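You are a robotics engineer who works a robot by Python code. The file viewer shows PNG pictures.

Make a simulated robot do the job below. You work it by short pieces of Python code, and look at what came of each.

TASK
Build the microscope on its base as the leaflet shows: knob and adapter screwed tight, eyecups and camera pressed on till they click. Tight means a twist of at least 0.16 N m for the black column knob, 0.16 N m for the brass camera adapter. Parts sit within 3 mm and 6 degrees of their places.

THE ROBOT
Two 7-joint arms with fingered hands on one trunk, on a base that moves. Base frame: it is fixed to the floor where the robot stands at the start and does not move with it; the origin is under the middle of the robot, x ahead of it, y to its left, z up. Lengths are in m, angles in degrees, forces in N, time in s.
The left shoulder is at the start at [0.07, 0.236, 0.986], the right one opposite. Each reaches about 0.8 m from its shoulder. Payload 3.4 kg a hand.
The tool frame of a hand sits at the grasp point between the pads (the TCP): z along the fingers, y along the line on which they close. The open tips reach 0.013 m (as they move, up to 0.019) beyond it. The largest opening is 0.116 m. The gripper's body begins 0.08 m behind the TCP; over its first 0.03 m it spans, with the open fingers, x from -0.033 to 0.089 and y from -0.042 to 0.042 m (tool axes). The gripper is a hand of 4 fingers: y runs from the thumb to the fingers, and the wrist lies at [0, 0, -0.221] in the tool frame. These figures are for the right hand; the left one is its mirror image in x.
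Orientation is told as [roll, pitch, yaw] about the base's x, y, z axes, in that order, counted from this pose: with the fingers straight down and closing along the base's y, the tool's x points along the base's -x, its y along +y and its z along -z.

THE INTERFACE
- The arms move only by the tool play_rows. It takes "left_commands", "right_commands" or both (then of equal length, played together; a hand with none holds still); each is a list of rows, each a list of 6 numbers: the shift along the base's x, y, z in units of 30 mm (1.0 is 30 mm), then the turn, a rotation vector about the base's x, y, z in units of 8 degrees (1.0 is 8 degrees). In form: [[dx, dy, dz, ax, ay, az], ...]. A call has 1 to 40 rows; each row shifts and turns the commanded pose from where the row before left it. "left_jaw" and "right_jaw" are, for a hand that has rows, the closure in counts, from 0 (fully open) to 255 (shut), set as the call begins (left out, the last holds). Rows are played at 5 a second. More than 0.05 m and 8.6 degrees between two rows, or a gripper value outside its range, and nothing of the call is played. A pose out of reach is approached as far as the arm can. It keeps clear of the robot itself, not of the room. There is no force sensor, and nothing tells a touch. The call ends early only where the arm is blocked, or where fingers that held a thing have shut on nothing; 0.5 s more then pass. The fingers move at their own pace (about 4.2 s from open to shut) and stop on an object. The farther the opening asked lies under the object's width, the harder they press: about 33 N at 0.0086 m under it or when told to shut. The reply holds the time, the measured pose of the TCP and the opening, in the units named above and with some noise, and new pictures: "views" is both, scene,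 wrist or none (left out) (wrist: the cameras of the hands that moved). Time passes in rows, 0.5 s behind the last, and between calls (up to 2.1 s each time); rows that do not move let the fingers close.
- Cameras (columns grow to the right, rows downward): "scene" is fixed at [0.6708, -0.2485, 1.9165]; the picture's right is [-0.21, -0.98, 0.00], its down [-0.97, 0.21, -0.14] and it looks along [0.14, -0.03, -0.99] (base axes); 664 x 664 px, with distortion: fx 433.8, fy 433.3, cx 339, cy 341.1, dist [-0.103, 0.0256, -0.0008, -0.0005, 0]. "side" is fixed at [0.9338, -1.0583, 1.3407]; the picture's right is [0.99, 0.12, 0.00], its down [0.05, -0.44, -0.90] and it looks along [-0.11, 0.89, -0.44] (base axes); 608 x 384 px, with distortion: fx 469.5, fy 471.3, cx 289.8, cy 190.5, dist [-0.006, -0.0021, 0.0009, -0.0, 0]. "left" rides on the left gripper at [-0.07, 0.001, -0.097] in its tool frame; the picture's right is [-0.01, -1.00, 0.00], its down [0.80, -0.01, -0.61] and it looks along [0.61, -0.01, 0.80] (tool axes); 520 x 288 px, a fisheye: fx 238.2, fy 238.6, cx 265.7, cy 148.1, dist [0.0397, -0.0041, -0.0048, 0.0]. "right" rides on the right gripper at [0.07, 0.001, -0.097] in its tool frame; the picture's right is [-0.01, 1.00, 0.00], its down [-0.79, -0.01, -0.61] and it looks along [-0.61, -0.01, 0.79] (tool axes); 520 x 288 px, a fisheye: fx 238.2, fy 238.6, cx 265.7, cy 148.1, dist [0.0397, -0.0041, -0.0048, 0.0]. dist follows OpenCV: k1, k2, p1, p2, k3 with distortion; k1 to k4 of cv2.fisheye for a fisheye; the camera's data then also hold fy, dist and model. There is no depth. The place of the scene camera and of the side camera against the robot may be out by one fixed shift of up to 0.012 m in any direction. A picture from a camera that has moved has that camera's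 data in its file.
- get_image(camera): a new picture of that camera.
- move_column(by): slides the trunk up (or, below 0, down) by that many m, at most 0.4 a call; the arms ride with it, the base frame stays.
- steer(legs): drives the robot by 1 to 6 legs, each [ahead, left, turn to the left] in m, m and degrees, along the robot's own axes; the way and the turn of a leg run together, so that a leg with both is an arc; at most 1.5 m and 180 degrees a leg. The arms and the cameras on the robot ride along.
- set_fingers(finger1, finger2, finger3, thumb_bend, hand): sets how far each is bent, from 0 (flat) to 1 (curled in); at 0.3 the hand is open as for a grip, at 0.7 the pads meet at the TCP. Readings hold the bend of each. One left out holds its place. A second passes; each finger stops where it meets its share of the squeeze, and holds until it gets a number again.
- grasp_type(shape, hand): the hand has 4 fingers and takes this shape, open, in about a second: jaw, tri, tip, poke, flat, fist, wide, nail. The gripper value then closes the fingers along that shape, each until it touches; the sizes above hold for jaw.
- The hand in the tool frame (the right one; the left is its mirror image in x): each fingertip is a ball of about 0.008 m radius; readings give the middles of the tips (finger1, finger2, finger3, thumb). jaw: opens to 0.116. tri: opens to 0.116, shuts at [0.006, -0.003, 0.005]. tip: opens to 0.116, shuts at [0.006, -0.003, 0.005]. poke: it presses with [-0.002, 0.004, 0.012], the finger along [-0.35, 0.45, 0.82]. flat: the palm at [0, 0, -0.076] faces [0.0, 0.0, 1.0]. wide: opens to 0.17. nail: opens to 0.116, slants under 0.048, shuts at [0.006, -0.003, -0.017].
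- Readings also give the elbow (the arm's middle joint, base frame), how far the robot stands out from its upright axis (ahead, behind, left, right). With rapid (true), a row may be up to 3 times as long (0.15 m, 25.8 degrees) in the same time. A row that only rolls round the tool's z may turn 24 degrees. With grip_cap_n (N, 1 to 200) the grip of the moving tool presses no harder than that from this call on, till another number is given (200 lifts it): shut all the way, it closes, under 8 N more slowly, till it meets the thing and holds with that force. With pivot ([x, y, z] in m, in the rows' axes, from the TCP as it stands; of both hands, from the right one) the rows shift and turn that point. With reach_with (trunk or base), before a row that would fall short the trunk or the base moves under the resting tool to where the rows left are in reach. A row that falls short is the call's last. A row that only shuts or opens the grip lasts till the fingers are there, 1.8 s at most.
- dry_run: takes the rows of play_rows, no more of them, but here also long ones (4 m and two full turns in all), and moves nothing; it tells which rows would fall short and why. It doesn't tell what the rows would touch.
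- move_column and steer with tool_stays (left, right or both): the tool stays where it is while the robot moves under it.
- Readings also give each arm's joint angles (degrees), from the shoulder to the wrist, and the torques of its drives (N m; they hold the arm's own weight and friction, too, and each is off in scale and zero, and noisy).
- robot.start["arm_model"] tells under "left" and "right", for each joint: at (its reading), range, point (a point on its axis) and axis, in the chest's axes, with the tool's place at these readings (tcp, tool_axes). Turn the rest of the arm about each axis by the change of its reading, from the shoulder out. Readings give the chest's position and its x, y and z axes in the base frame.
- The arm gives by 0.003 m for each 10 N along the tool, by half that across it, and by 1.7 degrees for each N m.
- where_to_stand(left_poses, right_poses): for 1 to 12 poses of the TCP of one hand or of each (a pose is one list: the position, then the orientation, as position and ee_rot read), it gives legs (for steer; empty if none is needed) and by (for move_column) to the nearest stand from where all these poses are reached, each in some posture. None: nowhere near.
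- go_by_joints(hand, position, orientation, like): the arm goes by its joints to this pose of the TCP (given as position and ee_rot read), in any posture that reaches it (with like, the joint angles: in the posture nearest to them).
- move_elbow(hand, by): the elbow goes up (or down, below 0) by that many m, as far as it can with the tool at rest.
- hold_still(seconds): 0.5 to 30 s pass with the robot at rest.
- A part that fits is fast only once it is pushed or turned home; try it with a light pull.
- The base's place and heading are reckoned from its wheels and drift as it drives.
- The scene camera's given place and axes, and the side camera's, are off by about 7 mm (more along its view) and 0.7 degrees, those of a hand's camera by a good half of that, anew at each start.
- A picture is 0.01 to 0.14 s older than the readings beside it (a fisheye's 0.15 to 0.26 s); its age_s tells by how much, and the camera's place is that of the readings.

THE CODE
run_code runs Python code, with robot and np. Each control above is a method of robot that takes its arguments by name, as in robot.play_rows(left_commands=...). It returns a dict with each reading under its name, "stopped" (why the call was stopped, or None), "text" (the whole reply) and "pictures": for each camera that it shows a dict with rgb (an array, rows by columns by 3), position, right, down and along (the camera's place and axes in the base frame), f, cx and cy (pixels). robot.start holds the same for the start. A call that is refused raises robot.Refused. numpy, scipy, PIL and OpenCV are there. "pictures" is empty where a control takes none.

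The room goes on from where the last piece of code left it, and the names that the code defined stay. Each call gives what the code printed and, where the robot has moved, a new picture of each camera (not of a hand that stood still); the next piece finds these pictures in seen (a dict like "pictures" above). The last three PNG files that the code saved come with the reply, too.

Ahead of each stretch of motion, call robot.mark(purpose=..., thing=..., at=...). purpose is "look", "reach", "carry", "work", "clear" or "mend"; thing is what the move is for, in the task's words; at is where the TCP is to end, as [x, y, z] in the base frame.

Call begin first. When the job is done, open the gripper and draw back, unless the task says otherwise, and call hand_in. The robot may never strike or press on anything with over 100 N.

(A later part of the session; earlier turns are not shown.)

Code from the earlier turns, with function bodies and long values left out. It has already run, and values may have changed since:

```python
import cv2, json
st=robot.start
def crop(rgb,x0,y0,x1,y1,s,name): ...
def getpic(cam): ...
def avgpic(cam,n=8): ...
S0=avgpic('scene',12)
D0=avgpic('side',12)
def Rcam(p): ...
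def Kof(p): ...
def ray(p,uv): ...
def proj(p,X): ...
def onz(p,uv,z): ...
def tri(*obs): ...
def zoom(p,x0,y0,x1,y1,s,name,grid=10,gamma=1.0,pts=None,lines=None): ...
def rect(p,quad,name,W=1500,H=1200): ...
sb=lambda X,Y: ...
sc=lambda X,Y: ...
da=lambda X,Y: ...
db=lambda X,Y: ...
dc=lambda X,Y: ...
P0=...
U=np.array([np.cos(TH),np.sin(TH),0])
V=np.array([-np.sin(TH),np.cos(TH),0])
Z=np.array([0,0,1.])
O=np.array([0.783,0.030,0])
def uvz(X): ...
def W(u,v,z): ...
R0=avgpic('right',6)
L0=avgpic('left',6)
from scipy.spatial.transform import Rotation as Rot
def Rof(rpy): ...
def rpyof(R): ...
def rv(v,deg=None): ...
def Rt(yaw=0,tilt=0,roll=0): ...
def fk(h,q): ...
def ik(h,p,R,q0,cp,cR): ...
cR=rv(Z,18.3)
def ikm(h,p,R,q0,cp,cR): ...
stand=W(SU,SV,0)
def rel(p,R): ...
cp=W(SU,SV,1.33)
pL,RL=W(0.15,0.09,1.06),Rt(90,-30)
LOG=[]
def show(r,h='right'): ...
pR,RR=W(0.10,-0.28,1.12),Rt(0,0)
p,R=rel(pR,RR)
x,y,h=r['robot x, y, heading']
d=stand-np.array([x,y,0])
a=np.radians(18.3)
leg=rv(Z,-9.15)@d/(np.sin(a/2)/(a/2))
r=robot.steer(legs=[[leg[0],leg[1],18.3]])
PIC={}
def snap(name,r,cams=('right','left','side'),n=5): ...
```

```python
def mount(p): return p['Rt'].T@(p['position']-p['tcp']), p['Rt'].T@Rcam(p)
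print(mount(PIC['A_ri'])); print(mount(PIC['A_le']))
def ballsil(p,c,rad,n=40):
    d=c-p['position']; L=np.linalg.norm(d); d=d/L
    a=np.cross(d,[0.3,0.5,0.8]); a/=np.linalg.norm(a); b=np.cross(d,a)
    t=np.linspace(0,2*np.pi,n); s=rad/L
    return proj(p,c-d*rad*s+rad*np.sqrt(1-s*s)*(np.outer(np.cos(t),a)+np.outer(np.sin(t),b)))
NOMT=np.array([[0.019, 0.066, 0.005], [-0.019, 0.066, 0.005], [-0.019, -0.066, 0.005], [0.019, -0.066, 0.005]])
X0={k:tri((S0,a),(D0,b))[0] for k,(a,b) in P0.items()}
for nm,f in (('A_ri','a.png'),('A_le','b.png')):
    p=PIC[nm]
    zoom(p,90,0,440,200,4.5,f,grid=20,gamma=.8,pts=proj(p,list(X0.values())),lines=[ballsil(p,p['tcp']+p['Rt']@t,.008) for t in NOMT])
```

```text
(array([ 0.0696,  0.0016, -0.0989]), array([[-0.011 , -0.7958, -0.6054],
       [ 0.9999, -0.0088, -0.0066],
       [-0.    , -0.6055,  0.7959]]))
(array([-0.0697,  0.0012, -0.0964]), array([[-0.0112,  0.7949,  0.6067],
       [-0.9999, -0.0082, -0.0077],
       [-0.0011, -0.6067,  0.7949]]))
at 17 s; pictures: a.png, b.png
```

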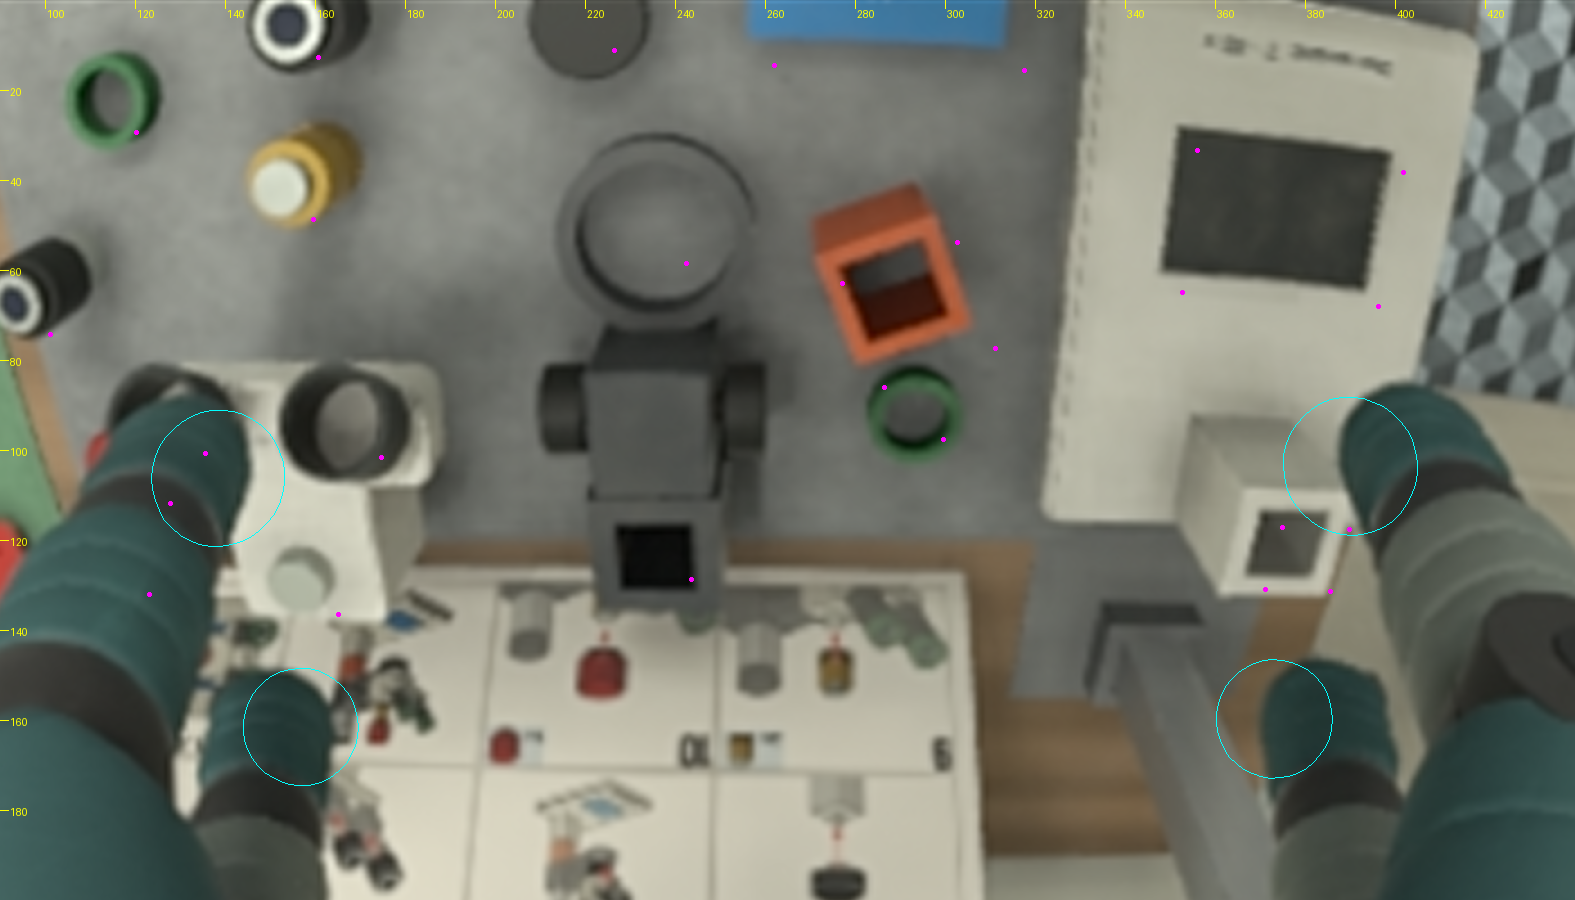

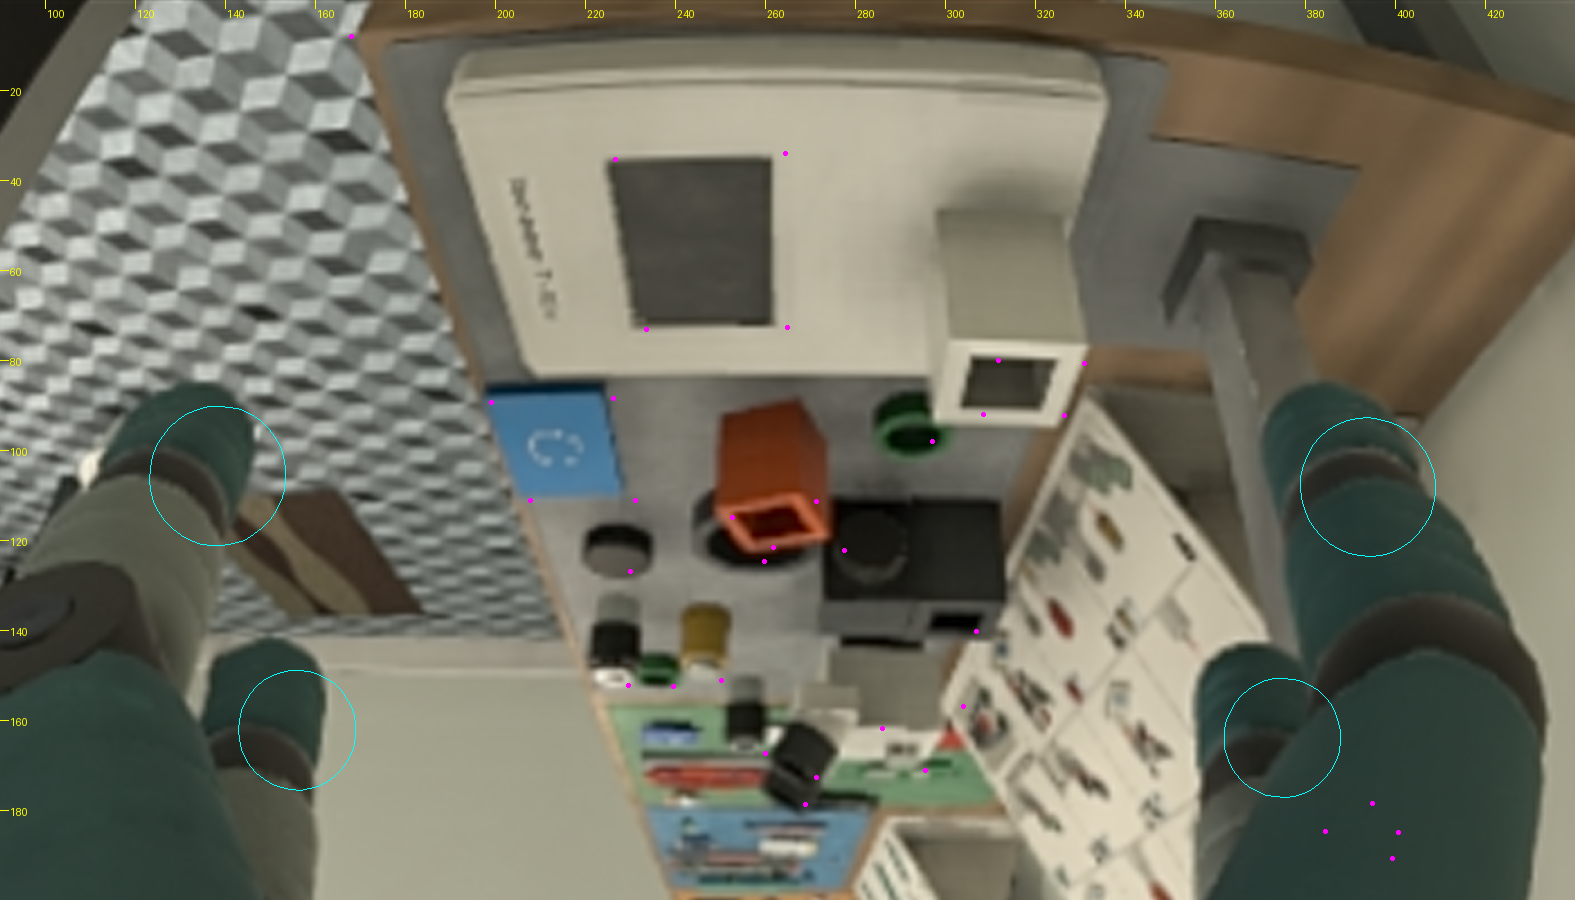

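```python
S0['cam']='scene'; D0['cam']='side'; PIC['S0']=S0; PIC['D0']=D0
PAR={}; PRI={}
def par(n,v,s=None):
    PAR[n]=np.atleast_1d(np.array(v,float)).copy()
    if s is not None: PRI[n]=(PAR[n].copy(),np.ones(len(PAR[n]))*np.array(s,float))
dg=np.pi/180
par('m_right',np.zeros(6),[.004,.004,.006,.4*dg,.4*dg,.4*dg]); par('m_left',np.zeros(6),[.004,.004,.006,.4*dg,.4*dg,.4*dg])
par('m_scene',np.zeros(6),[.02]*3+[1*dg]*3); par('m_side',np.zeros(6),[.02]*3+[1*dg]*3)
def ex(w):
    t=np.sqrt(w[0]**2+w[1]**2+w[2]**2); K=np.array([[0,-w[2],w[1]],[w[2],0,-w[0]],[-w[1],w[0],0]])
    if t<1e-9: return np.eye(3)+K
    return np.eye(3)+np.sin(t)/t*K+(1-np.cos(t))/t**2*K@K
RT=np.stack([U,V,Z],1)
NOISE=[.0004]*3+[.08*dg]*3
def campose(n,P=PAR):
    "true camera pose in the TABLE frame"
    p=PIC[n]
    if 'Rc' not in p: p['Rc']=RT.T@Rcam(p); p['pc']=uvz(p['position'])
    R=p['Rc']; t=p['pc']
    if p['cam'] in('left','right'):
        if 'n_'+n not in PAR: par('n_'+n,np.zeros(6),NOISE)
        e=P['n_'+n]; t=t+e[:3]; R=ex(e[3:])@R
    m=P['m_'+p['cam']]
    return t+R@m[:3], R@ex(m[3:])
def pj(p,c):
    k=p['dist']
    if p['model']=='fisheye':
        r=np.maximum(np.hypot(c[:,0],c[:,1]),1e-9); th=np.arctan2(r,c[:,2]); t2=th*th
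        td=th*(1+t2*(k[0]+t2*(k[1]+t2*k[2])))/r; x=c[:,0]*td; y=c[:,1]*td
    else:
        a=c[:,0]/c[:,2]; b=c[:,1]/c[:,2]; r2=a*a+b*b; g=1+k[0]*r2+k[1]*r2*r2
        x=a*g+2*k[2]*a*b+k[3]*(r2+2*a*a); y=b*g+k[2]*(r2+2*b*b)+2*k[3]*a*b
    return np.stack([x*p['f']+p['cx'],y*p['fy']+p['cy']],1)
def prj(n,X,P=PAR):
    t,R=campose(n,P); return pj(PIC[n],(np.array(X,float).reshape(-1,3)-t)@R)
def cal(n):
    t,R=campose(n); q=dict(PIC[n]); q['position']=t; q['right'],q['down'],q['along']=R.T; return q
class Rec(dict):
    def __init__(s): s.k=set()
    def __getitem__(s,k): s.k.add(k); return PAR[k]
def solve(blocks,free=None,fixed=(),it=6,verbose=True):
    deps=[]
    for b in blocks:
        rc=Rec(); b(rc); deps.append(rc.k)
    names=sorted(set().union(*deps))
    if free is not None: names=[n for n in names if n in free]
    names=[n for n in names if n not in fixed]
    off={};N=0
    for n in names: off[n]=N; N+=len(PAR[n])
    for _ in range(it):
        H=np.eye(N)*1e-3; g=np.zeros(N); allr=[]
        for b,d in zip(blocks,deps):
            r0=b(PAR); allr.append(r0); cols=[];J=[]
            for n in d:
                if n not in off: continue
                for i in range(len(PAR[n])):
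                    if n in PRI and PRI[n][1][i]<=1e-7: continue
                    PAR[n][i]+=1e-6; J.append((b(PAR)-r0)/1e-6); PAR[n][i]-=1e-6; cols.append(off[n]+i)
            if not cols: continue
            J=np.array(J).T; w=getattr(b,'w',1.)/(1+(r0/getattr(b,'c',1.5))**2)
            H[np.ix_(cols,cols)]+=J.T@(J*w[:,None]); g[cols]+=J.T@(w*r0)
        for n in names:
            if n in PRI:
                m,s=PRI[n]; i=np.arange(off[n],off[n]+len(m)); H[i,i]+=1/s**2; g[i]+=(PAR[n]-m)/s**2
        dx=-np.linalg.solve(H,g)
        for n in names: PAR[n]+=dx[off[n]:off[n]+len(PAR[n])]
    C=np.sqrt(np.diag(np.linalg.inv(H)))
    for n in names: SIG[n]=C[off[n]:off[n]+len(PAR[n])]
    if verbose: a=np.concatenate(allr); print('n',len(a),'median|r|',np.median(np.abs(a)).round(2))
SIG={}
def ptblock(n,fn,uv,s=.5,c=3):
    uv=np.array(uv,float).reshape(-1,2)
    def b(P): return ((prj(n,fn(P),P)-uv)/s).ravel()
    b.c=c; return b
z45=lambda X,Y:(90+X/4.5,Y/4.5)
OBS={'S0':{k:v[0] for k,v in P0.items()},'D0':{k:v[1] for k,v in P0.items()}}
OBS['A_ri']={k:z45(*v) for k,v in dict(rec_RF=(1178,127),rec_LF=(1392,152),rec_LB=(1365,290),rec_RB=(1160,272),soc_RF=(1261,509),soc_LF=(1328,512),soc_LB=(1314,577),soc_RB=(1245,576),or_R=(836,266),or_F=(942,239),or_L=(972,326),or_B=(862,365),adp=(281,187),ep1=(289,24),cup1=(107,102),cup2=(916,420),port=(296,582),armhole=(656,557),ep2=(14,303)).items()}
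OBS['A_ri']['col_RF']=(1103/3,706/3); OBS['A_ri']['leafTL']=(932/3,857/3)
OBS['A_le']={k:z45(*v) for k,v in dict(rec_LF=(607,161),rec_LB=(772,156),rec_RB=(775,326),rec_RF=(633,325),soc_LF=(967,357),soc_LB=(1057,357),soc_RB=(1042,411),soc_RF=(960,410),pl_LF=(486,392),pl_LB=(607,390),pl_RB=(623,497),pl_RF=(517,496),or_F=(719,505),or_L=(805,493),or_B=(831,541),or_R=(750,553),knob=(617,560),cup2=(915,434),adp=(706,664),armhole=(957,623)).items()}
for k,X in X0.items(): par('p_'+k,uvz(X))
def ptblocks(): return [ptblock(n,(lambda P,k=k:P['p_'+k]),uv) for n,o in OBS.items() for k,uv in o.items()]
B=ptblocks()
for b in B: b.c=100
solve(B); solve(ptblocks())
for k in PAR:
    if k[0]=='m': print(k,(PAR[k][:3]*1000).round(1),(PAR[k][3:]/dg).round(2))
    if k[0]=='p': print(k,PAR[k])
```

```text
n 222 median|r| 0.49
n 222 median|r| 0.32
m_right [-0.1 -1.8  5.9] [-0.09  0.22 -0.18]
m_left [ 0.7  3.1 -3.3] [-0.31 -0.02 -0.2 ]
m_scene [ 5.2 11.7  2.9] [0.18 0.25 0.85]
m_side [-7.9  2.1 -4.3] [-0.13  0.38  0.69]
p_rec_LB [ 0.138  -0.0525  0.8234]
p_rec_RB [ 0.137  -0.1418  0.8247]
p_rec_RF [ 0.0804 -0.1412  0.8247]
p_rec_LF [ 0.0812 -0.0524  0.8244]
p_soc_LB [ 0.2347 -0.0822  0.8862]
p_soc_RB [ 0.2344 -0.1119  0.8866]
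p_soc_RF [ 0.205  -0.112   0.8876]
p_soc_LF [ 0.2051 -0.0833  0.8871]
p_pl_LB [ 0.057  -0.2036  0.8104]
p_pl_RB [ 0.0531 -0.2949  0.8124]
p_pl_RF [-0.0046 -0.2943  0.8117]
p_pl_LF [-0.0011 -0.2027  0.8107]
p_col_LF [ 0.3156 -0.1002  1.0278]
p_col_RF [ 0.3137 -0.1328  1.0296]
p_col_RB [ 0.3423 -0.1313  1.0297]
p_stud [ 0.3284 -0.1149  1.0416]
p_or_B [ 0.1629 -0.2586  0.8594]
p_or_L [ 0.1495 -0.2197  0.8567]
p_or_F [ 0.1116 -0.2323  0.856 ]
p_or_R [ 0.1252 -0.2708  0.8593]
p_knob [ 0.0434 -0.3482  0.8241]
p_ep1 [ 0.0299 -0.4433  0.8567]
p_ep2 [ 0.1108 -0.5861  0.8559]
p_adp [ 0.0875 -0.4617  0.8448]
p_cup1 [ 0.0448 -0.5456  0.8171]
p_cup2 [ 0.2037 -0.2322  0.8155]
p_cam [ 0.1984 -0.5637  0.8429]
p_port [ 0.2175 -0.4627  0.9057]
p_tubeL [ 0.1494 -0.4207  0.9231]
p_tubeR [ 0.1422 -0.4835  0.9225]
p_ring [ 0.1254 -0.3307  0.8196]
p_armhole [ 0.2348 -0.3349  0.8675]
p_tab_corner [-0.0042 -0.0063  0.8026]
p_leafTL [ 0.4376 -0.2125  1.0648]
p_leafBR [ 0.2689 -0.6276  0.8017]
at 17 s; pictures: none, as the robot has not moved
```

```python
from scipy.ndimage import map_coordinates
def Rz(a): c,s=np.cos(a),np.sin(a); return np.array([[c,-s,0],[s,c,0],[0,0,1.]])
I3=np.eye(3)
NS=7; TS=np.linspace(-.7,.7,NS); NC=24; AC=np.arange(NC)*2*np.pi/NC
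_rp=np.array([[t,s,0] for s in(-1,1) for t in TS]+[[s,t,0] for s in(-1,1) for t in TS]); _rt=np.array([[1,0,0]]*(2*NS)+[[0,1,0]]*(2*NS),float)
_vp=np.array([[a,b,(t+1)/2] for a in(-1,1) for b in(-1,1) for t in TS*1.15])
_cp=np.c_[np.cos(AC),np.sin(AC),0*AC]; _ct=np.c_[-np.sin(AC),np.cos(AC),0*AC]
# primitives: (kind, origin, R, dims, which edges)  box dims hx,hy,z0,z1 ; cyl dims r,z0,z1 ; edges: t top, b bottom, s sides, o = not solid
def samp(prims,cpos):
    X=[];T=[]
    for k,o,R,d,e in prims:
        x=[];t=[]
        if k=='box':
            s=np.array([d[0],d[1],0])
            if 't' in e: x.append(_rp*s+[0,0,d[3]]);t.append(_rt)
            if 'b' in e: x.append(_rp*s+[0,0,d[2]]);t.append(_rt)
            if 's' in e: x.append(_vp*[d[0],d[1],d[3]-d[2]]+[0,0,d[2]]);t.append(np.tile(Z,(4*NS,1)))
        else:
            if 't' in e: x.append(_cp*d[0]+[0,0,d[2]]);t.append(_ct)
            if 'b' in e: x.append(_cp*d[0]+[0,0,d[1]]);t.append(_ct)
            if 's' in e:
                c=R.T@(cpos-o); L=np.hypot(c[0],c[1]); a0=np.arctan2(c[1],c[0]); da_=np.arccos(min(d[0]/L,.999))
                for a in(a0-da_,a0+da_):
                    x.append(np.c_[np.full(NS,d[0]*np.cos(a)),np.full(NS,d[0]*np.sin(a)),d[1]+(TS+1)/2*(d[2]-d[1])]);t.append(np.tile(Z,(NS,1)))
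        if x: X.append(np.vstack(x)@R.T+o);T.append(np.vstack(t)@R.T)
    return np.vstack(X),np.vstack(T)
def hidden(X,cpos,prims,eps=.0006):
    hid=np.zeros(len(X),bool)
    for k,o,R,d,e in prims:
        if 'o' in e: continue
        a=(X-o)@R; b=R.T@(cpos-o); D=b-a; D[np.abs(D)<1e-9]=1e-9
        if k=='box':
            lo=np.array([-d[0],-d[1],d[2]])+eps; hi=np.array([d[0],d[1],d[3]])-eps
            t1=(lo-a)/D;t2=(hi-a)/D; tn=np.minimum(t1,t2).max(1); tf=np.maximum(t1,t2).min(1)
        else:
            t1=(d[1]+eps-a[:,2])/D[:,2]; t2=(d[2]-eps-a[:,2])/D[:,2]
            A=D[:,0]**2+D[:,1]**2; Bq=a[:,0]*D[:,0]+a[:,1]*D[:,1]; C=a[:,0]**2+a[:,1]**2-(d[0]-eps)**2
            ds=Bq*Bq-A*C; sq=np.sqrt(np.maximum(ds,0))
            tn=np.maximum(np.minimum(t1,t2),(-Bq-sq)/A); tf=np.minimum(np.maximum(t1,t2),(-Bq+sq)/A); tf[ds<=0]=-1
        hid|=(tn<tf)&(tf>0)&(tn<1)
    return hid
OBJ={}
def measure(n,f,others=(),w=2.0,thr=5.):
    p=PIC[n]; t,R=campose(n); pr=f(PAR); X,T=samp(pr,t)
    ok=~hidden(X,t,pr)
    for g in others:
        if g is not f: ok&=~hidden(X,t,g(PAR),eps=.0003)
    uv=prj(n,X); tg=prj(n,X+T*1e-4)-uv; tg/=np.linalg.norm(tg,axis=1,keepdims=True)+1e-12; nr=np.c_[-tg[:,1],tg[:,0]]
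    H,W_=p['rgb'].shape[:2]
    ok&=(uv[:,0]>3)&(uv[:,0]<W_-4)&(uv[:,1]>3)&(uv[:,1]<H-4)&(((X-t)@R)[:,2]>0)
    if 'mask' in p: ok&=p['mask'][np.clip(uv[:,1].round().astype(int),0,H-1),np.clip(uv[:,0].round().astype(int),0,W_-1)]==0
    idx=np.where(ok)[0]
    if len(idx)==0: return idx,None,None
    if 'spl' not in p:
        from scipy.ndimage import spline_filter
        p['spl']=[spline_filter(255*(p['rgbf'][...,c]/255)**.85) for c in range(3)]
    s=np.arange(-w-.5,w+.51,.25)
    Q=uv[idx,None,None,:]+s[None,:,None,None]*nr[idx,None,None,:]+np.array([-1,0,1.])[None,None,:,None]*tg[idx,None,None,:]
    pf=np.stack([map_coordinates(p['spl'][c],[Q[...,1],Q[...,0]],order=3,prefilter=False,mode='nearest').mean(2) for c in range(3)],-1)
    G=np.linalg.norm(pf[:,4:]-pf[:,:-4],axis=2)/np.sqrt(3); ss=s[2:-2]
    pk=(G[:,1:-1]>=G[:,:-2])&(G[:,1:-1]>G[:,2:]); sc_=G[:,1:-1]*pk*np.exp(-.5*(ss[1:-1]/(w*.7))**2)
    j=sc_.argmax(1)+1; ar=np.arange(len(idx)); g0,g1,g2=G[ar,j-1],G[ar,j],G[ar,j+1]
    d=ss[j]+.25*.5*(g0-g2)/np.minimum(g0-2*g1+g2,-1e-6)
    good=(sc_.max(1)>0)&(g1>thr)
    return idx[good],(uv[idx]+d[:,None]*nr[idx])[good],nr[idx][good]
def edgeblock(n,f,others=(),w=2.,thr=5.,s=.35):
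    idx,m,nr=measure(n,f,others,w,thr)
    if len(idx)<3: return None
    def b(P):
        t,R=campose(n,P); X,_=samp(f(P),t)
        return ((pj(PIC[n],(X[idx]-t)@R)-m)*nr).sum(1)/s
    b.w=.35; b.m=m; b.n=n; b.f=f
    return b
SCN={}   # picture -> list of object functions in it
def allblocks(pics=None,w=2.,only=None,thr=5.):
    B=[edgeblock(n,f,SCN[n],w,thr) for n in (pics or SCN) for f in SCN[n] if only is None or f in only]
    return [b for b in B if b]
def overlay(n,box,s,name,fs=None,gamma=.7,meas=False):
    p=PIC[n]; t,R=campose(n); pts=[]
    for f in (fs or SCN[n]):
        X,T=samp(f(PAR),t); ok=np.ones(len(X),bool)
        for g in set(SCN.get(n,[]))|{f}: ok&=~hidden(X,t,g(PAR))
        if ok.any(): pts.append(prj(n,X[ok]))
    zoom(p,*box,s,name,grid=20,gamma=gamma,pts=np.vstack(pts))
par('zt',[.805],.01)
par('base',[.220,-.0972,-.3*dg],[.01,.01,3*dg])  # socket centre u,v,yaw
par('base_d',[.020,.083,.023,.0148,-.1105,.0283,.0445,-.0825,.105,.08],.003)
def mk_base(key):
  def f(P):
    b=P[key];d=P['base_d'];o=np.array([b[0],b[1],P['zt'][0]]);R=Rz(b[2])
    return [('box',o,R,(d[2],d[2],d[0],d[1]),'tbs'),('box',o,R,(d[3],d[3],0,d[1]),'to'),('box',o+R[:,0]*d[4],R,(d[5],d[6],0,d[0]+.0003),'to'),('box',o+R[:,0]*d[7],R,(d[8],d[9],0,d[0]-.001),'')]
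  return f
OBJ['base']=mk_base('base')
def pose3(P,k): b=P[k]; return np.array([b[0],b[1],P['zt'][0]]),(Rz(b[2]) if len(b)>2 else I3)
SH={}
par('col_d',[.0145,.225,.003,.012],[.002,.005,.001,.002])
SH['col']=lambda P,o,R:(lambda d:[('box',o,R,(d[0],d[0],0,d[1]/2),'bs'),('box',o,R,(d[0],d[0],d[1]/2-.002,d[1]),'ts'),('cyl',o,R,(d[2],d[1],d[1]+d[3]),'')])(P['col_d'])
par('hold_d',[.024,.02],.003)
SH['hold']=lambda P,o,R:(lambda d:[('box',o,R,(d[0],d[0],-.001,d[1]),'tbs')])(P['hold_d'])
par('plate_d',[.0285,.045,.006],.002)
SH['plate']=lambda P,o,R:(lambda d:[('box',o,R,(d[0],d[1],0,d[2]),'tb')])(P['plate_d'])
par('collar_d',[.0205,.015,.054],.002)
SH['collar']=lambda P,o,R:(lambda d:[('box',o,R,(d[0],d[0],0,d[2]),'tbs'),('box',o,R,(d[1],d[1],0,d[2]),'to')])(P['collar_d'])
par('knob_d',[.02,.018],.003)
SH['knob']=lambda P,o,R:(lambda d:[('cyl',o,R,(d[0],0,d[1]),'tbs')])(P['knob_d'])
par('cup_d',[.0185,.013,.013],.003)
SH['cup']=lambda P,o,R:(lambda d:[('cyl',o,R,(d[0],0,d[2]),'tbs'),('cyl',o,R,(d[1],0,d[2]),'to')])(P['cup_d'])
par('ep_d',[.0135,.0165,.0125,.020,.046,.052],.003)
SH['ep']=lambda P,o,R:(lambda d:[('cyl',o,R,(d[0],0,d[3]+.001),'bs'),('cyl',o,R,(d[1],d[3],d[4]),'tbs'),('cyl',o,R,(d[2],d[4]-.001,d[5]),'t')])(P['ep_d'])
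par('adp_d',[.0155,.0105,.034,.040],.003)
SH['adp']=lambda P,o,R:(lambda d:[('cyl',o,R,(d[0],0,d[2]),'tbs'),('cyl',o,R,(d[1],d[2]-.001,d[3]),'t')])(P['adp_d'])
par('cam_d',[.023,.006,.039,.018],.003)
SH['cam']=lambda P,o,R:(lambda d:[('cyl',o,R,(d[0],d[1],d[2]),'tbs'),('cyl',o,R,(d[3],0,d[1]),'')])(P['cam_d'])
def ontable(name,shape,init,key=None):
    key=key or name
    if init is not None: par(key,init,[.01,.01,5*dg][:len(init)])
    OBJ[name]=lambda P:SH[shape](P,*pose3(P,key))
ontable('col','col',[.3285,-.116,0]); ontable('hold','hold',[.3285,-.116,0]); ontable('plate','plate',[.026,-.2488,-1.5*dg])
ontable('collar','collar',[.1373,-.2453,19*dg]); ontable('knob','knob',[.0434,-.348]); ontable('cup1','cup',[.0448,-.5456]); ontable('cup2','cup',[.2037,-.232])
ontable('ep1','ep',[.030,-.4433]); ontable('ep2','ep',[.111,-.586]); ontable('adp','adp',[.0875,-.4617]); ontable('cam','cam',[.1984,-.5637])
par('arm_d',[.0225,.015,.063,-.045,.0225,.021,.063,-.1105,.034,.027,.016,.017,.034,.036],.003)
RY=np.array([[1,0,0],[0,0,1],[0,-1,0.]])
def sh_arm(P,o,R):
    d=P['arm_d']
    return [('box',o,R,(d[0],d[0],0,d[2]),'tb'),('box',o,R,(d[1],d[1],0,d[2]),'to'),('box',o+R[:,0]*d[3],R,(d[4],d[5],0,d[6]),'tb'),
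      ('cyl',o+R[:,0]*d[7],R,(d[8],0,d[10]),'tbs'),('cyl',o+R[:,0]*d[7],R,(d[9],0,d[10]),'to'),('cyl',o+R[:,0]*d[3]+R[:,2]*d[12],R@RY,(d[11],-d[13],d[13]),'tb')]
SH['arm']=sh_arm; ontable('arm','arm',[.2348,-.3345,-1*dg])
par('head_d',[.026,.035,.096,.035,.025,.015,.010,.102,-.055,.0315,.119,25*dg,.017,.014],[.004]*11+[8*dg,.002,.002])
def tube(P,o,R,s):
    d=P['head_d']; return o+R@np.array([d[8],s*d[9],d[10]]), R@ex(np.array([0,-d[11],0]))
def sh_head(P,o,R):
    d=P['head_d']
    L=[('cyl',o,R,(d[0],0,d[1]),'bs'),('box',o,R,(d[3],d[4],d[1],d[2]),''),('cyl',o+R[:,0]*d[5],R,(d[6],d[2],d[7]),'tb')]
    for s in(1,-1):
        c,Q=tube(P,o,R,s); L+=[('cyl',c,Q,(d[12],-.022,0),'ts'),('cyl',c,Q,(d[13],-.02,0),'to')]
    return L
SH['head']=sh_head; ontable('head','head',[.2025,-.4605,-7*dg])
for n in ['S0','D0','A_ri','A_le']: SCN[n]=list(OBJ.values())
def polymask(polys,s=3):
    m=np.zeros((288,520),np.uint8)
    for pl in polys: cv2.fillPoly(m,[np.int32(np.array(pl)/s)],1)
    return cv2.dilate(m,np.ones((7,7),np.uint8))
MR=polymask([[(400,258),(436,290),(430,350),(390,440),(385,540),(405,460),(470,445),(490,480),(490,700),(570,863),(225,863),(212,520),(250,400),(345,285)],[(1200,255),(1260,285),(1340,400),(1408,470),(1400,863),(1040,863),(1120,690),(1112,460),(1160,438),(1200,470),(1210,490),(1165,300)]])
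ML=polymask([[(400,255),(440,290),(420,380),(405,460),(450,425),(488,460),(480,660),(545,785),(980,785),(1030,690),(1065,620),(1068,440),(1130,430),(1112,290),(1150,255),(1210,285),(1300,470),(1270,760),(1300,863),(0,863),(0,720),(270,760),(228,450),(350,280)]])
PIC['A_ri']['mask']=MR; PIC['A_le']['mask']=ML
for w in (2.5,1.8,1.5):
    B=allblocks(w=w); solve(B,it=3)
def rep(keys):
    for k in keys:
        if k[:2] in('m_','n_') or len(PAR[k])==6 and k[-2:]!='_d': print(k,(PAR[k][:3]*1000).round(1),(PAR[k][3:]/dg).round(2),'+-',(SIG[k][:3]*1000).round(1),(SIG[k][3:]/dg).round(2))
        else: print(k,(PAR[k]*1000).round(1))
rep([k for k in PAR if k[:2]!='p_'])
overlay('A_ri',(80,0,420,250),4.5,'a.png'); overlay('D0',(290,90,500,350),5,'b.png'); overlay('A_le',(180,0,400,190),6,'c.png')
```

```text
n 4326 median|r| 0.72
n 4287 median|r| 0.54
n 4215 median|r| 0.5
m_right [ 0.7 -1.7  7.4] [-0.14  0.15 -0.01] +- [2.1 2.4 3. ] [0.12 0.16 0.19]
m_left [-0.9  4.7 -0.1] [-0.18  0.26  0.13] +- [2.5 3.  3.4] [0.1  0.21 0.14]
m_scene [ 5.9 11.   9.8] [0.21 0.17 0.9 ] +- [3.4 3.3 5.8] [0.12 0.13 0.22]
m_side [-8.1  2.6  6.5] [-0.09  0.54  0.62] +- [4.2 3.2 5.5] [0.05 0.2  0.12]
n_A_ri [ 0.  0. -0.] [ 0.   -0.01  0.  ] +- [0.4 0.4 0.4] [0.08 0.08 0.08]
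n_A_le [-0. -0.  0.] [-0.01 -0.01  0.01] +- [0.4 0.4 0.4] [0.08 0.08 0.08]
zt [804.7]
base [220.1 -98.5  -6.6]
base_d [  20.6   83.5   23.1   14.5 -109.9   28.1   44.4  -82.5  105.    80. ]
col_d [ 14.7 223.7   3.   12. ]
hold_d [24.1 18.3]
plate_d [28.7 45.3  8.1]
collar_d [21.  14.7 53.7]
knob_d [20.5 19.5]
cup_d [19.  13.7 13.8]
ep_d [13.5 17.4 12.3 21.4 46.4 52.6]
adp_d [15.9 10.3 35.6 43. ]
cam_d [23.2  8.4 40.1 18. ]
col [ 327.9 -116.5  -36.9]
hold [ 327.8 -116.8  -18.8]
plate [  28.  -248.5  -31.8]
collar [ 137.1 -246.5  345.7]
knob [  45.1 -348.2]
cup1 [  45.2 -544.3]
cup2 [ 204.3 -232.8]
ep1 [  30.8 -441.8]
ep2 [ 110.4 -583.1]
adp [  87.7 -460.1]
cam [ 197.3 -562. ]
arm_d [  24.5   14.2   63.2  -46.6   22.7   22.2   63.  -109.8   36.5   28.6   18.8   16.8   36.6   41.3]
arm [ 235.5 -334.9  -34. ]
head_d [ 28.1  35.   93.9  35.   25.   12.3  11.9 102.9 -59.2  32.  121.8 470.   15.9  15.3]
head [ 205.  -459.6 -112.7]
at 17 s; pictures: a.png, b.png, c.png
```

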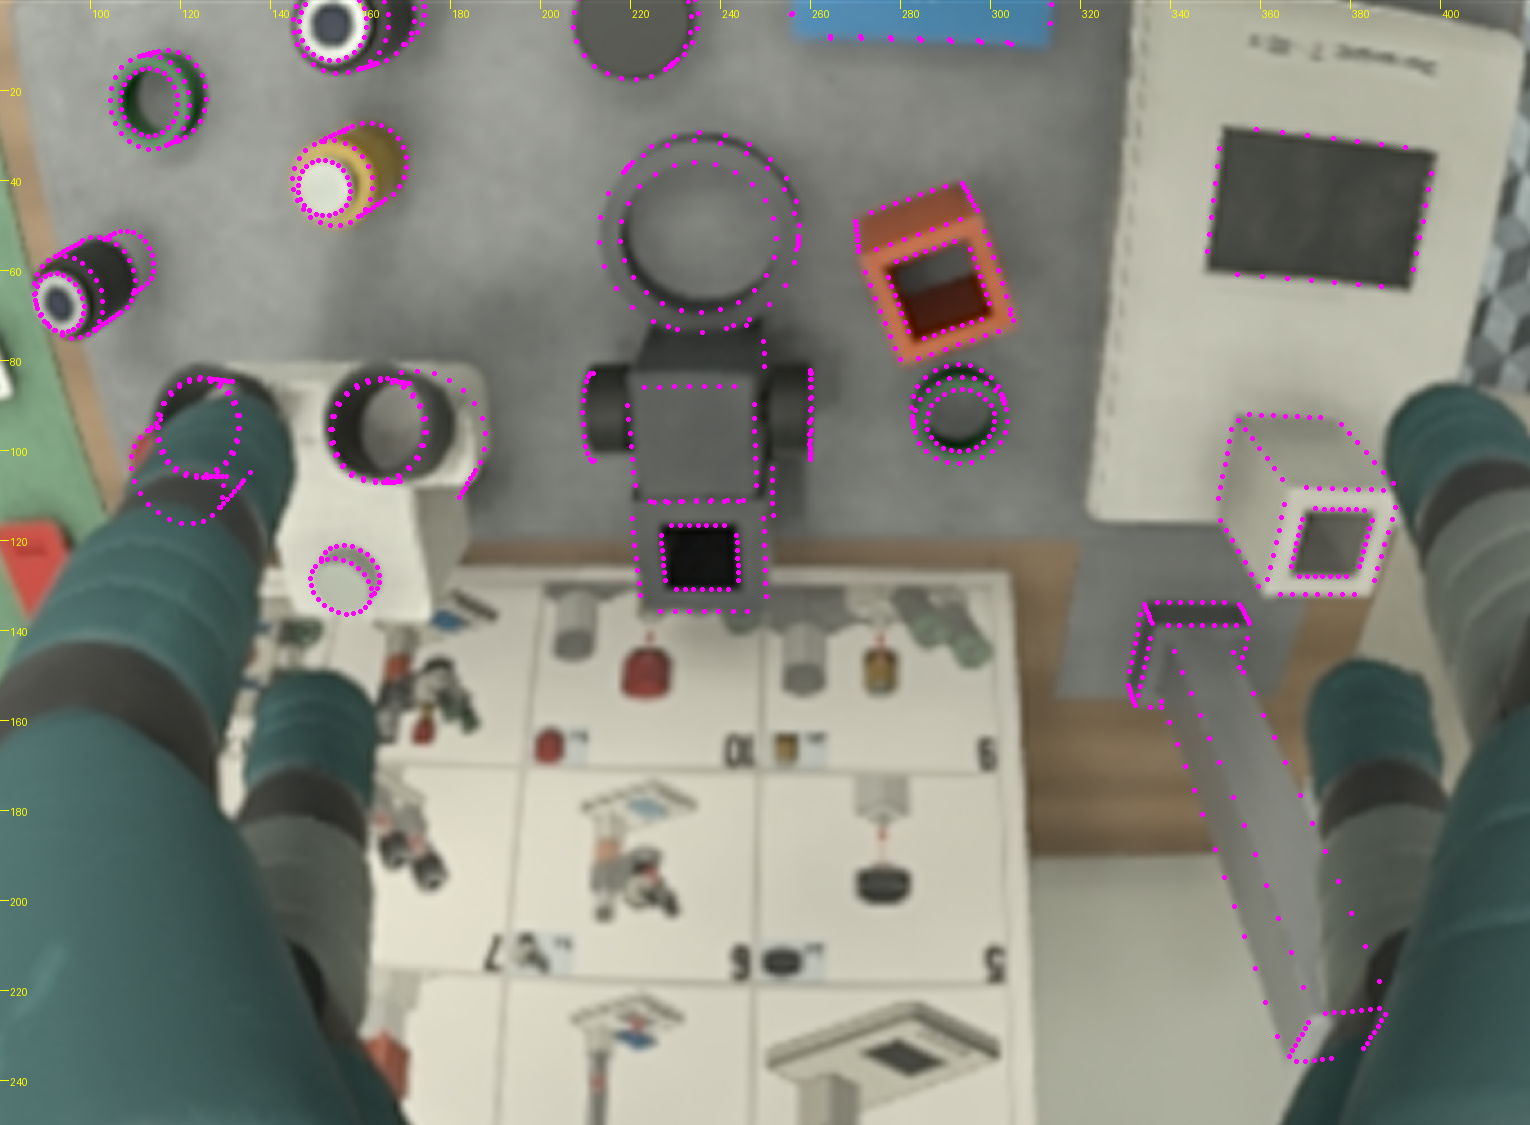

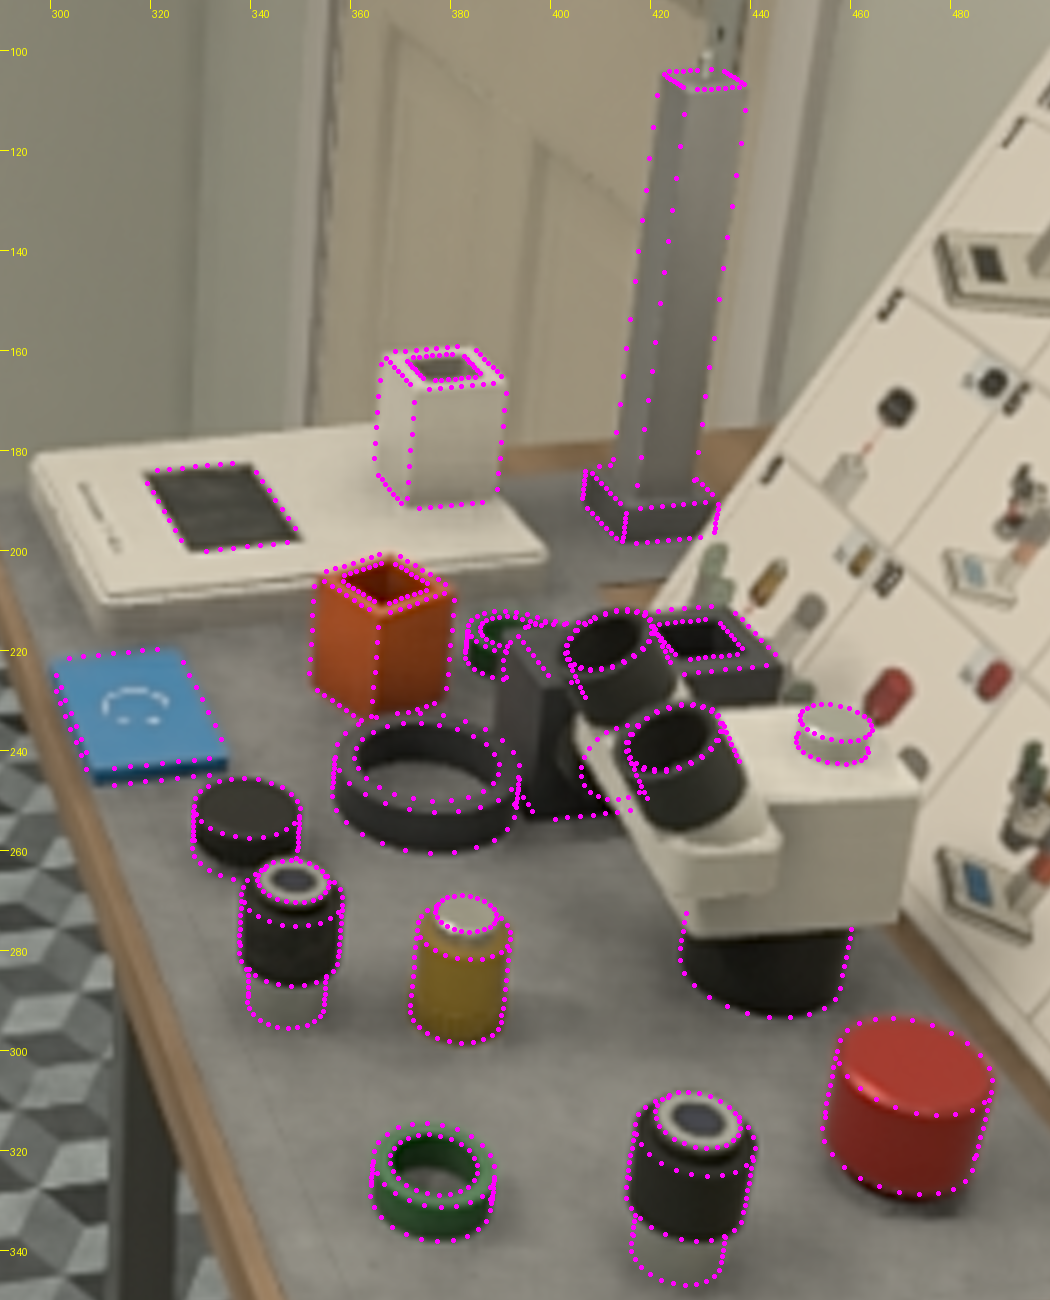

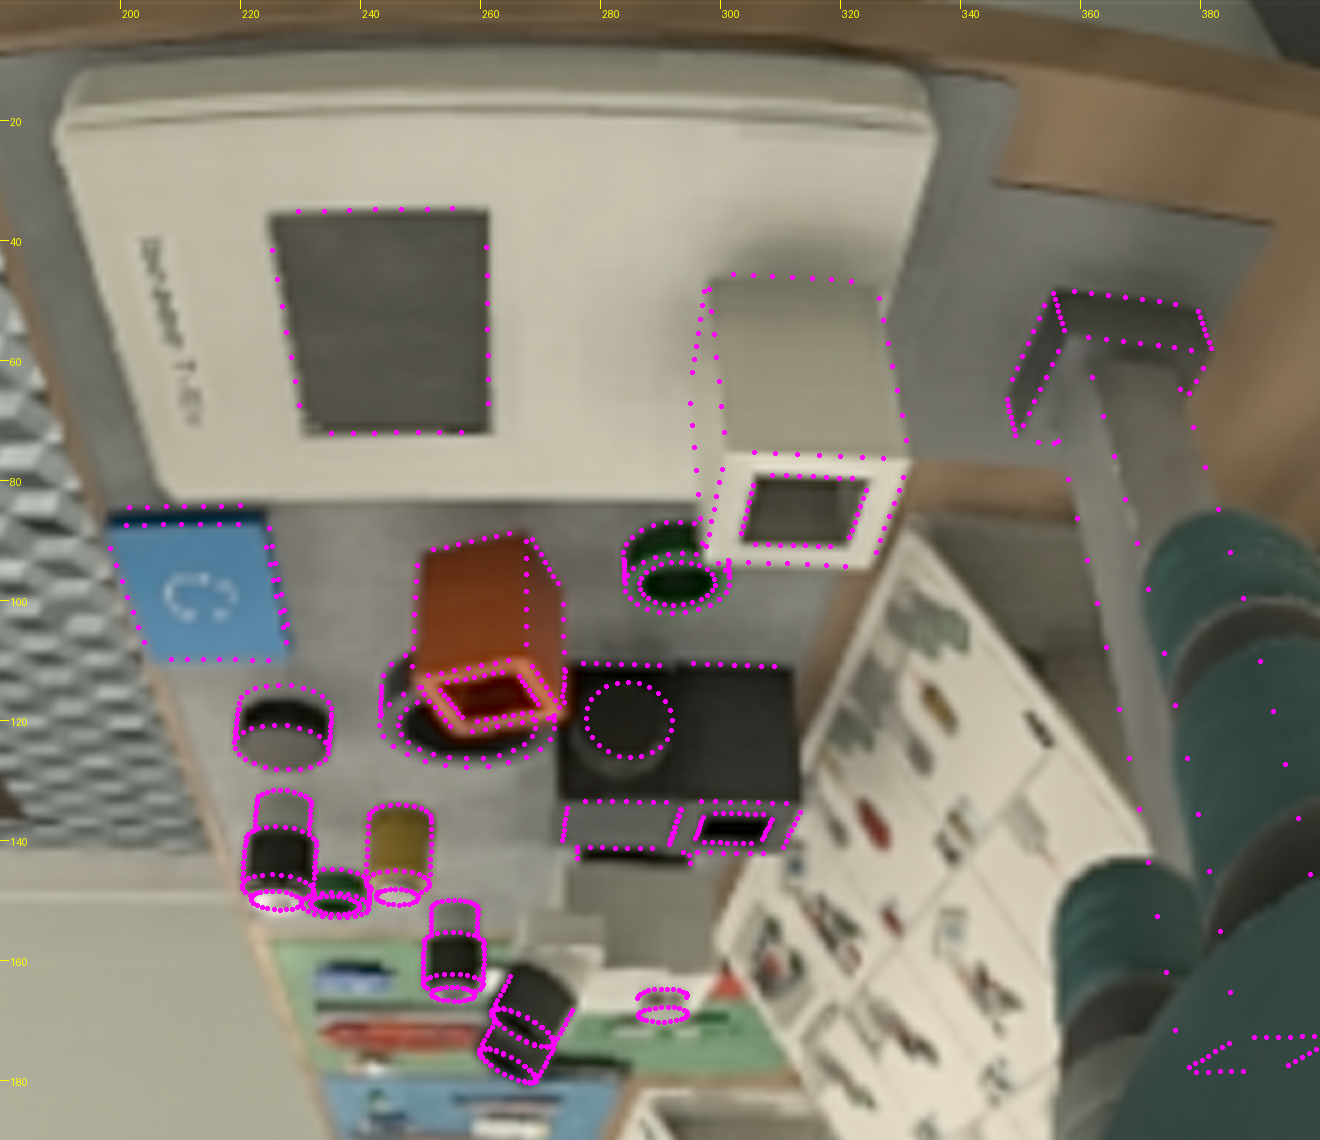

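```python
def Tr(yaw=0,tilt=0,roll=0): return RT.T@Rt(yaw,tilt,roll)   # tool orientation in the table frame
def Wp(p): return O+RT@np.array(p)
def meas(r,h='right'): return uvz(r[h+'_position']), RT.T@Rof(r[h+'_ee_rot'])
MNT={'right':[mount(PIC['A_ri'])],'left':[mount(PIC['A_le'])]}
for h,p in (('right',R0),('left',L0)):
    Rr=Rof(st[h+'_ee_rot']); MNT[h].append((Rr.T@(p['position']-np.array(st[h+'_position'])),Rr.T@Rcam(p)))
def mnom(h):
    t0=np.array([.07 if h=='right' else -.07,.001,-.097]); n=len(MNT[h])
    t=(np.sum([m[0] for m in MNT[h]],0)+6*t0)/(n+6)
    return t, Rot.from_matrix([m[1] for m in MNT[h]]).mean().as_matrix()
MN={h:mnom(h) for h in MNT}
def toolpose(n,P=PAR,raw=False):
    p=PIC[n]; campose(n); R=p['Rc'];t=p['pc']
    if not raw: e=P['n_'+n]; t=t+e[:3]; R=ex(e[3:])@R
    mt,mR=MN[p['cam']]; Rl=R@mR.T
    return t-Rl@mt, Rl
def rvd(R): return np.degrees(Rot.from_matrix(R).as_rotvec())
x,y,h=r['robot x, y, heading']; Rb=rv(Z,h)
CMD={}
for hd,(p,R) in (('right',rel(pR,RR)),('left',rel(pL,RL))):
    CMD[hd]=[uvz(np.array([x,y,0])+Rb@(p+np.array([.0006,.0015,0]))),RT.T@Rb@R]
    t,Rl=toolpose('A_'+hd[:2],raw=True); print(hd,CMD[hd][0],t-CMD[hd][0],rvd(Rl@CMD[hd][1].T))
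def plan(p0,R0_,wps,v=.03,w=7.,blend=.04,ramp=2.5,vend=None):
    Ps=[np.array(p0)]+[np.array(a[0],float) for a in wps]; Rs_=[R0_]
    for a in wps: Rs_.append(a[1] if a[1] is not None else Rs_[-1])
    def at(i,s): return Ps[i]+(Ps[i+1]-Ps[i])*s, ex(Rot.from_matrix(Rs_[i+1]@Rs_[i].T).as_rotvec()*s)@Rs_[i]
    n=len(wps); L=[np.linalg.norm(Ps[i+1]-Ps[i])+1e-9 for i in range(n)]
    dense=[]; 
    for i in range(n):
        a=0 if i==0 else min(.5,blend/L[i]); b=1 if i==n-1 else 1-min(.5,blend/L[i])
        vi=wps[i][2] if len(wps[i])>2 else v
        for s in np.linspace(a,b,40): dense.append(at(i,s)+(vi,))
        if i<n-1:
            c=min(.5,blend/L[i+1])
            for s in np.linspace(0,1,20)[1:-1]:
                pa,Ra=at(i,b+(1-b)*s); pb,Rb_=at(i+1,c*s)
                dense.append((pa+(pb-pa)*s, ex(Rot.from_matrix(Rb_@Ra.T).as_rotvec()*s)@Ra,vi))
    tt=[0]
    for a,b in zip(dense[:-1],dense[1:]): tt.append(tt[-1]+max(np.linalg.norm(b[0]-a[0])/b[2],np.linalg.norm(rvd(b[1]@a[1].T))/w)+1e-9)
    tt=np.array(tt); T=tt[-1]; N=1
    while True:
        k=np.arange(N)+.5; sp=np.minimum(1,np.minimum(k+.5,N-k+.5)/ramp)
        if sp.sum()>=T: break
        N+=1
    ts=np.cumsum(sp)/sp.sum()*T; out=[]
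    for t in ts:
        j=min(np.searchsorted(tt,t),len(tt)-1); s=min((t-tt[j-1])/(tt[j]-tt[j-1]),1); a,b=dense[j-1],dense[j]
        out.append((a[0]+(b[0]-a[0])*s, ex(Rot.from_matrix(b[1]@a[1].T).as_rotvec()*s)@a[1]))
    return out
def torows(p,R,seq):
    rows=[]
    for a,b in seq: rows.append([float(x) for x in np.r_[RT@(a-p)/.03, RT@rvd(b@R.T)/8]]); p,R=a,b
    return rows
def cnt(op): return int(round(np.clip(255*(1-op/.116),0,255)))
def play(seq,h='right',op=None,cap=None,quiet=False,**kw):
    global r
    rows=torows(*CMD[h],seq); a={h+'_commands':rows}
    if op is not None: a[h+'_jaw']=cnt(op)
    if cap is not None: a['grip_cap_n']=cap
    r=robot.play_rows(**a,**kw)
    CMD[h]=[seq[-1][0].copy(),seq[-1][1].copy()]
    p,R=meas(r,h); r['cmd']=(CMD[h][0].copy(),CMD[h][1].copy())
    LOG.append({k:v for k,v in r.items() if k!='pictures'})
    if not quiet or r['stopped']:
        print('t',r['t'],'n',len(rows),'stop',r['stopped'],'cmd',CMD[h][0],'err',((p-CMD[h][0])*1000).round(1),rvd(R@CMD[h][1].T).round(1),'w',r[h+'_width'])
        print('   q',r[h+'_joint angles'],'tau',r[h+'_joint torques'],'cz',r['chest position'][2])
    return r
def go(wps,h='right',op=None,cap=None,quiet=False,**kw): return play(plan(*CMD[h],wps,**kw),h,op,cap,quiet)
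def dry(wps,h='right',**kw):
    d=robot.dry_run(**{h+'_commands':torows(*CMD[h],plan(*CMD[h],wps,**kw))}); print(d['text'][:600])
def snap(name,cams=('right',),n=5):
    for c in cams:
        p=avgpic(c,n); del p['r']; p['cam']=c; nm=name+'_'+c[0:2]; PIC[nm]=p
        if c in('left','right'):
            p['tcp']=np.array(r[c+'_position']); p['Rt']=Rof(r[c+'_ee_rot']); p['tips']=np.array(r[c+'_fingertips']); p['cmd']=(CMD[c][0].copy(),CMD[c][1].copy())
            if c=='right' or len(MNT[c])<3: MNT[c].append(mount(p))
            t,Rl=toolpose(nm,raw=True); print(nm,'pic-cmd',((t-CMD[c][0])*1000).round(1),rvd(Rl@CMD[c][1].T).round(2))
def mark(purpose,thing,p): robot.mark(purpose=purpose,thing=thing,at=[float(x) for x in Wp(p)])
pc=np.array([.3279,-.1165,1.008])
dry([([.19,-.19,1.11],Tr(20)),(pc+[0,0,.07],Tr(44)),(pc,None)])
mark('reach','column',pc)
go([([.19,-.20,1.11],Tr(20))],op=.085); snap('B',('right','left'))
```

```text
right [ 0.0914 -0.2783  1.12  ] [ 0.0008 -0.0049  0.0009] [ 0.2349  0.0794 -0.1541]
left [0.1459 0.091  1.06  ] [ 0.0016 -0.0061  0.0002] [ 0.1272  0.2536 -0.102 ]
every row is in reach
right fingertips at the last pose, as now bent (base frame): [[1.064, 0.032, 1.003], [1.082, 0.066, 1.003], [1.199, 0.004, 1.002], [1.181, -0.03, 1.002]]
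t 18.6 n 6 stop None cmd [ 0.19 -0.2   1.11] err [-0.3 -3.9 -0.9] [ 0.   0.2 -0.3] w 0.0853
   q [80.6, 36.6, -77.6, 101.2, 83.9, -97.9, -47.2] tau [12.77, 0.77, 6.27, 1.09, -0.06, 0.04, 0.05] cz 1.326
B_ri pic-cmd [-0.8 -4.3  0.5] [ 0.1   0.05 -0.21]
B_le pic-cmd [ 1.2 -4.9  1.2] [ 0.08  0.15 -0.15]
at 19 s; pictures: scene, right, side
```

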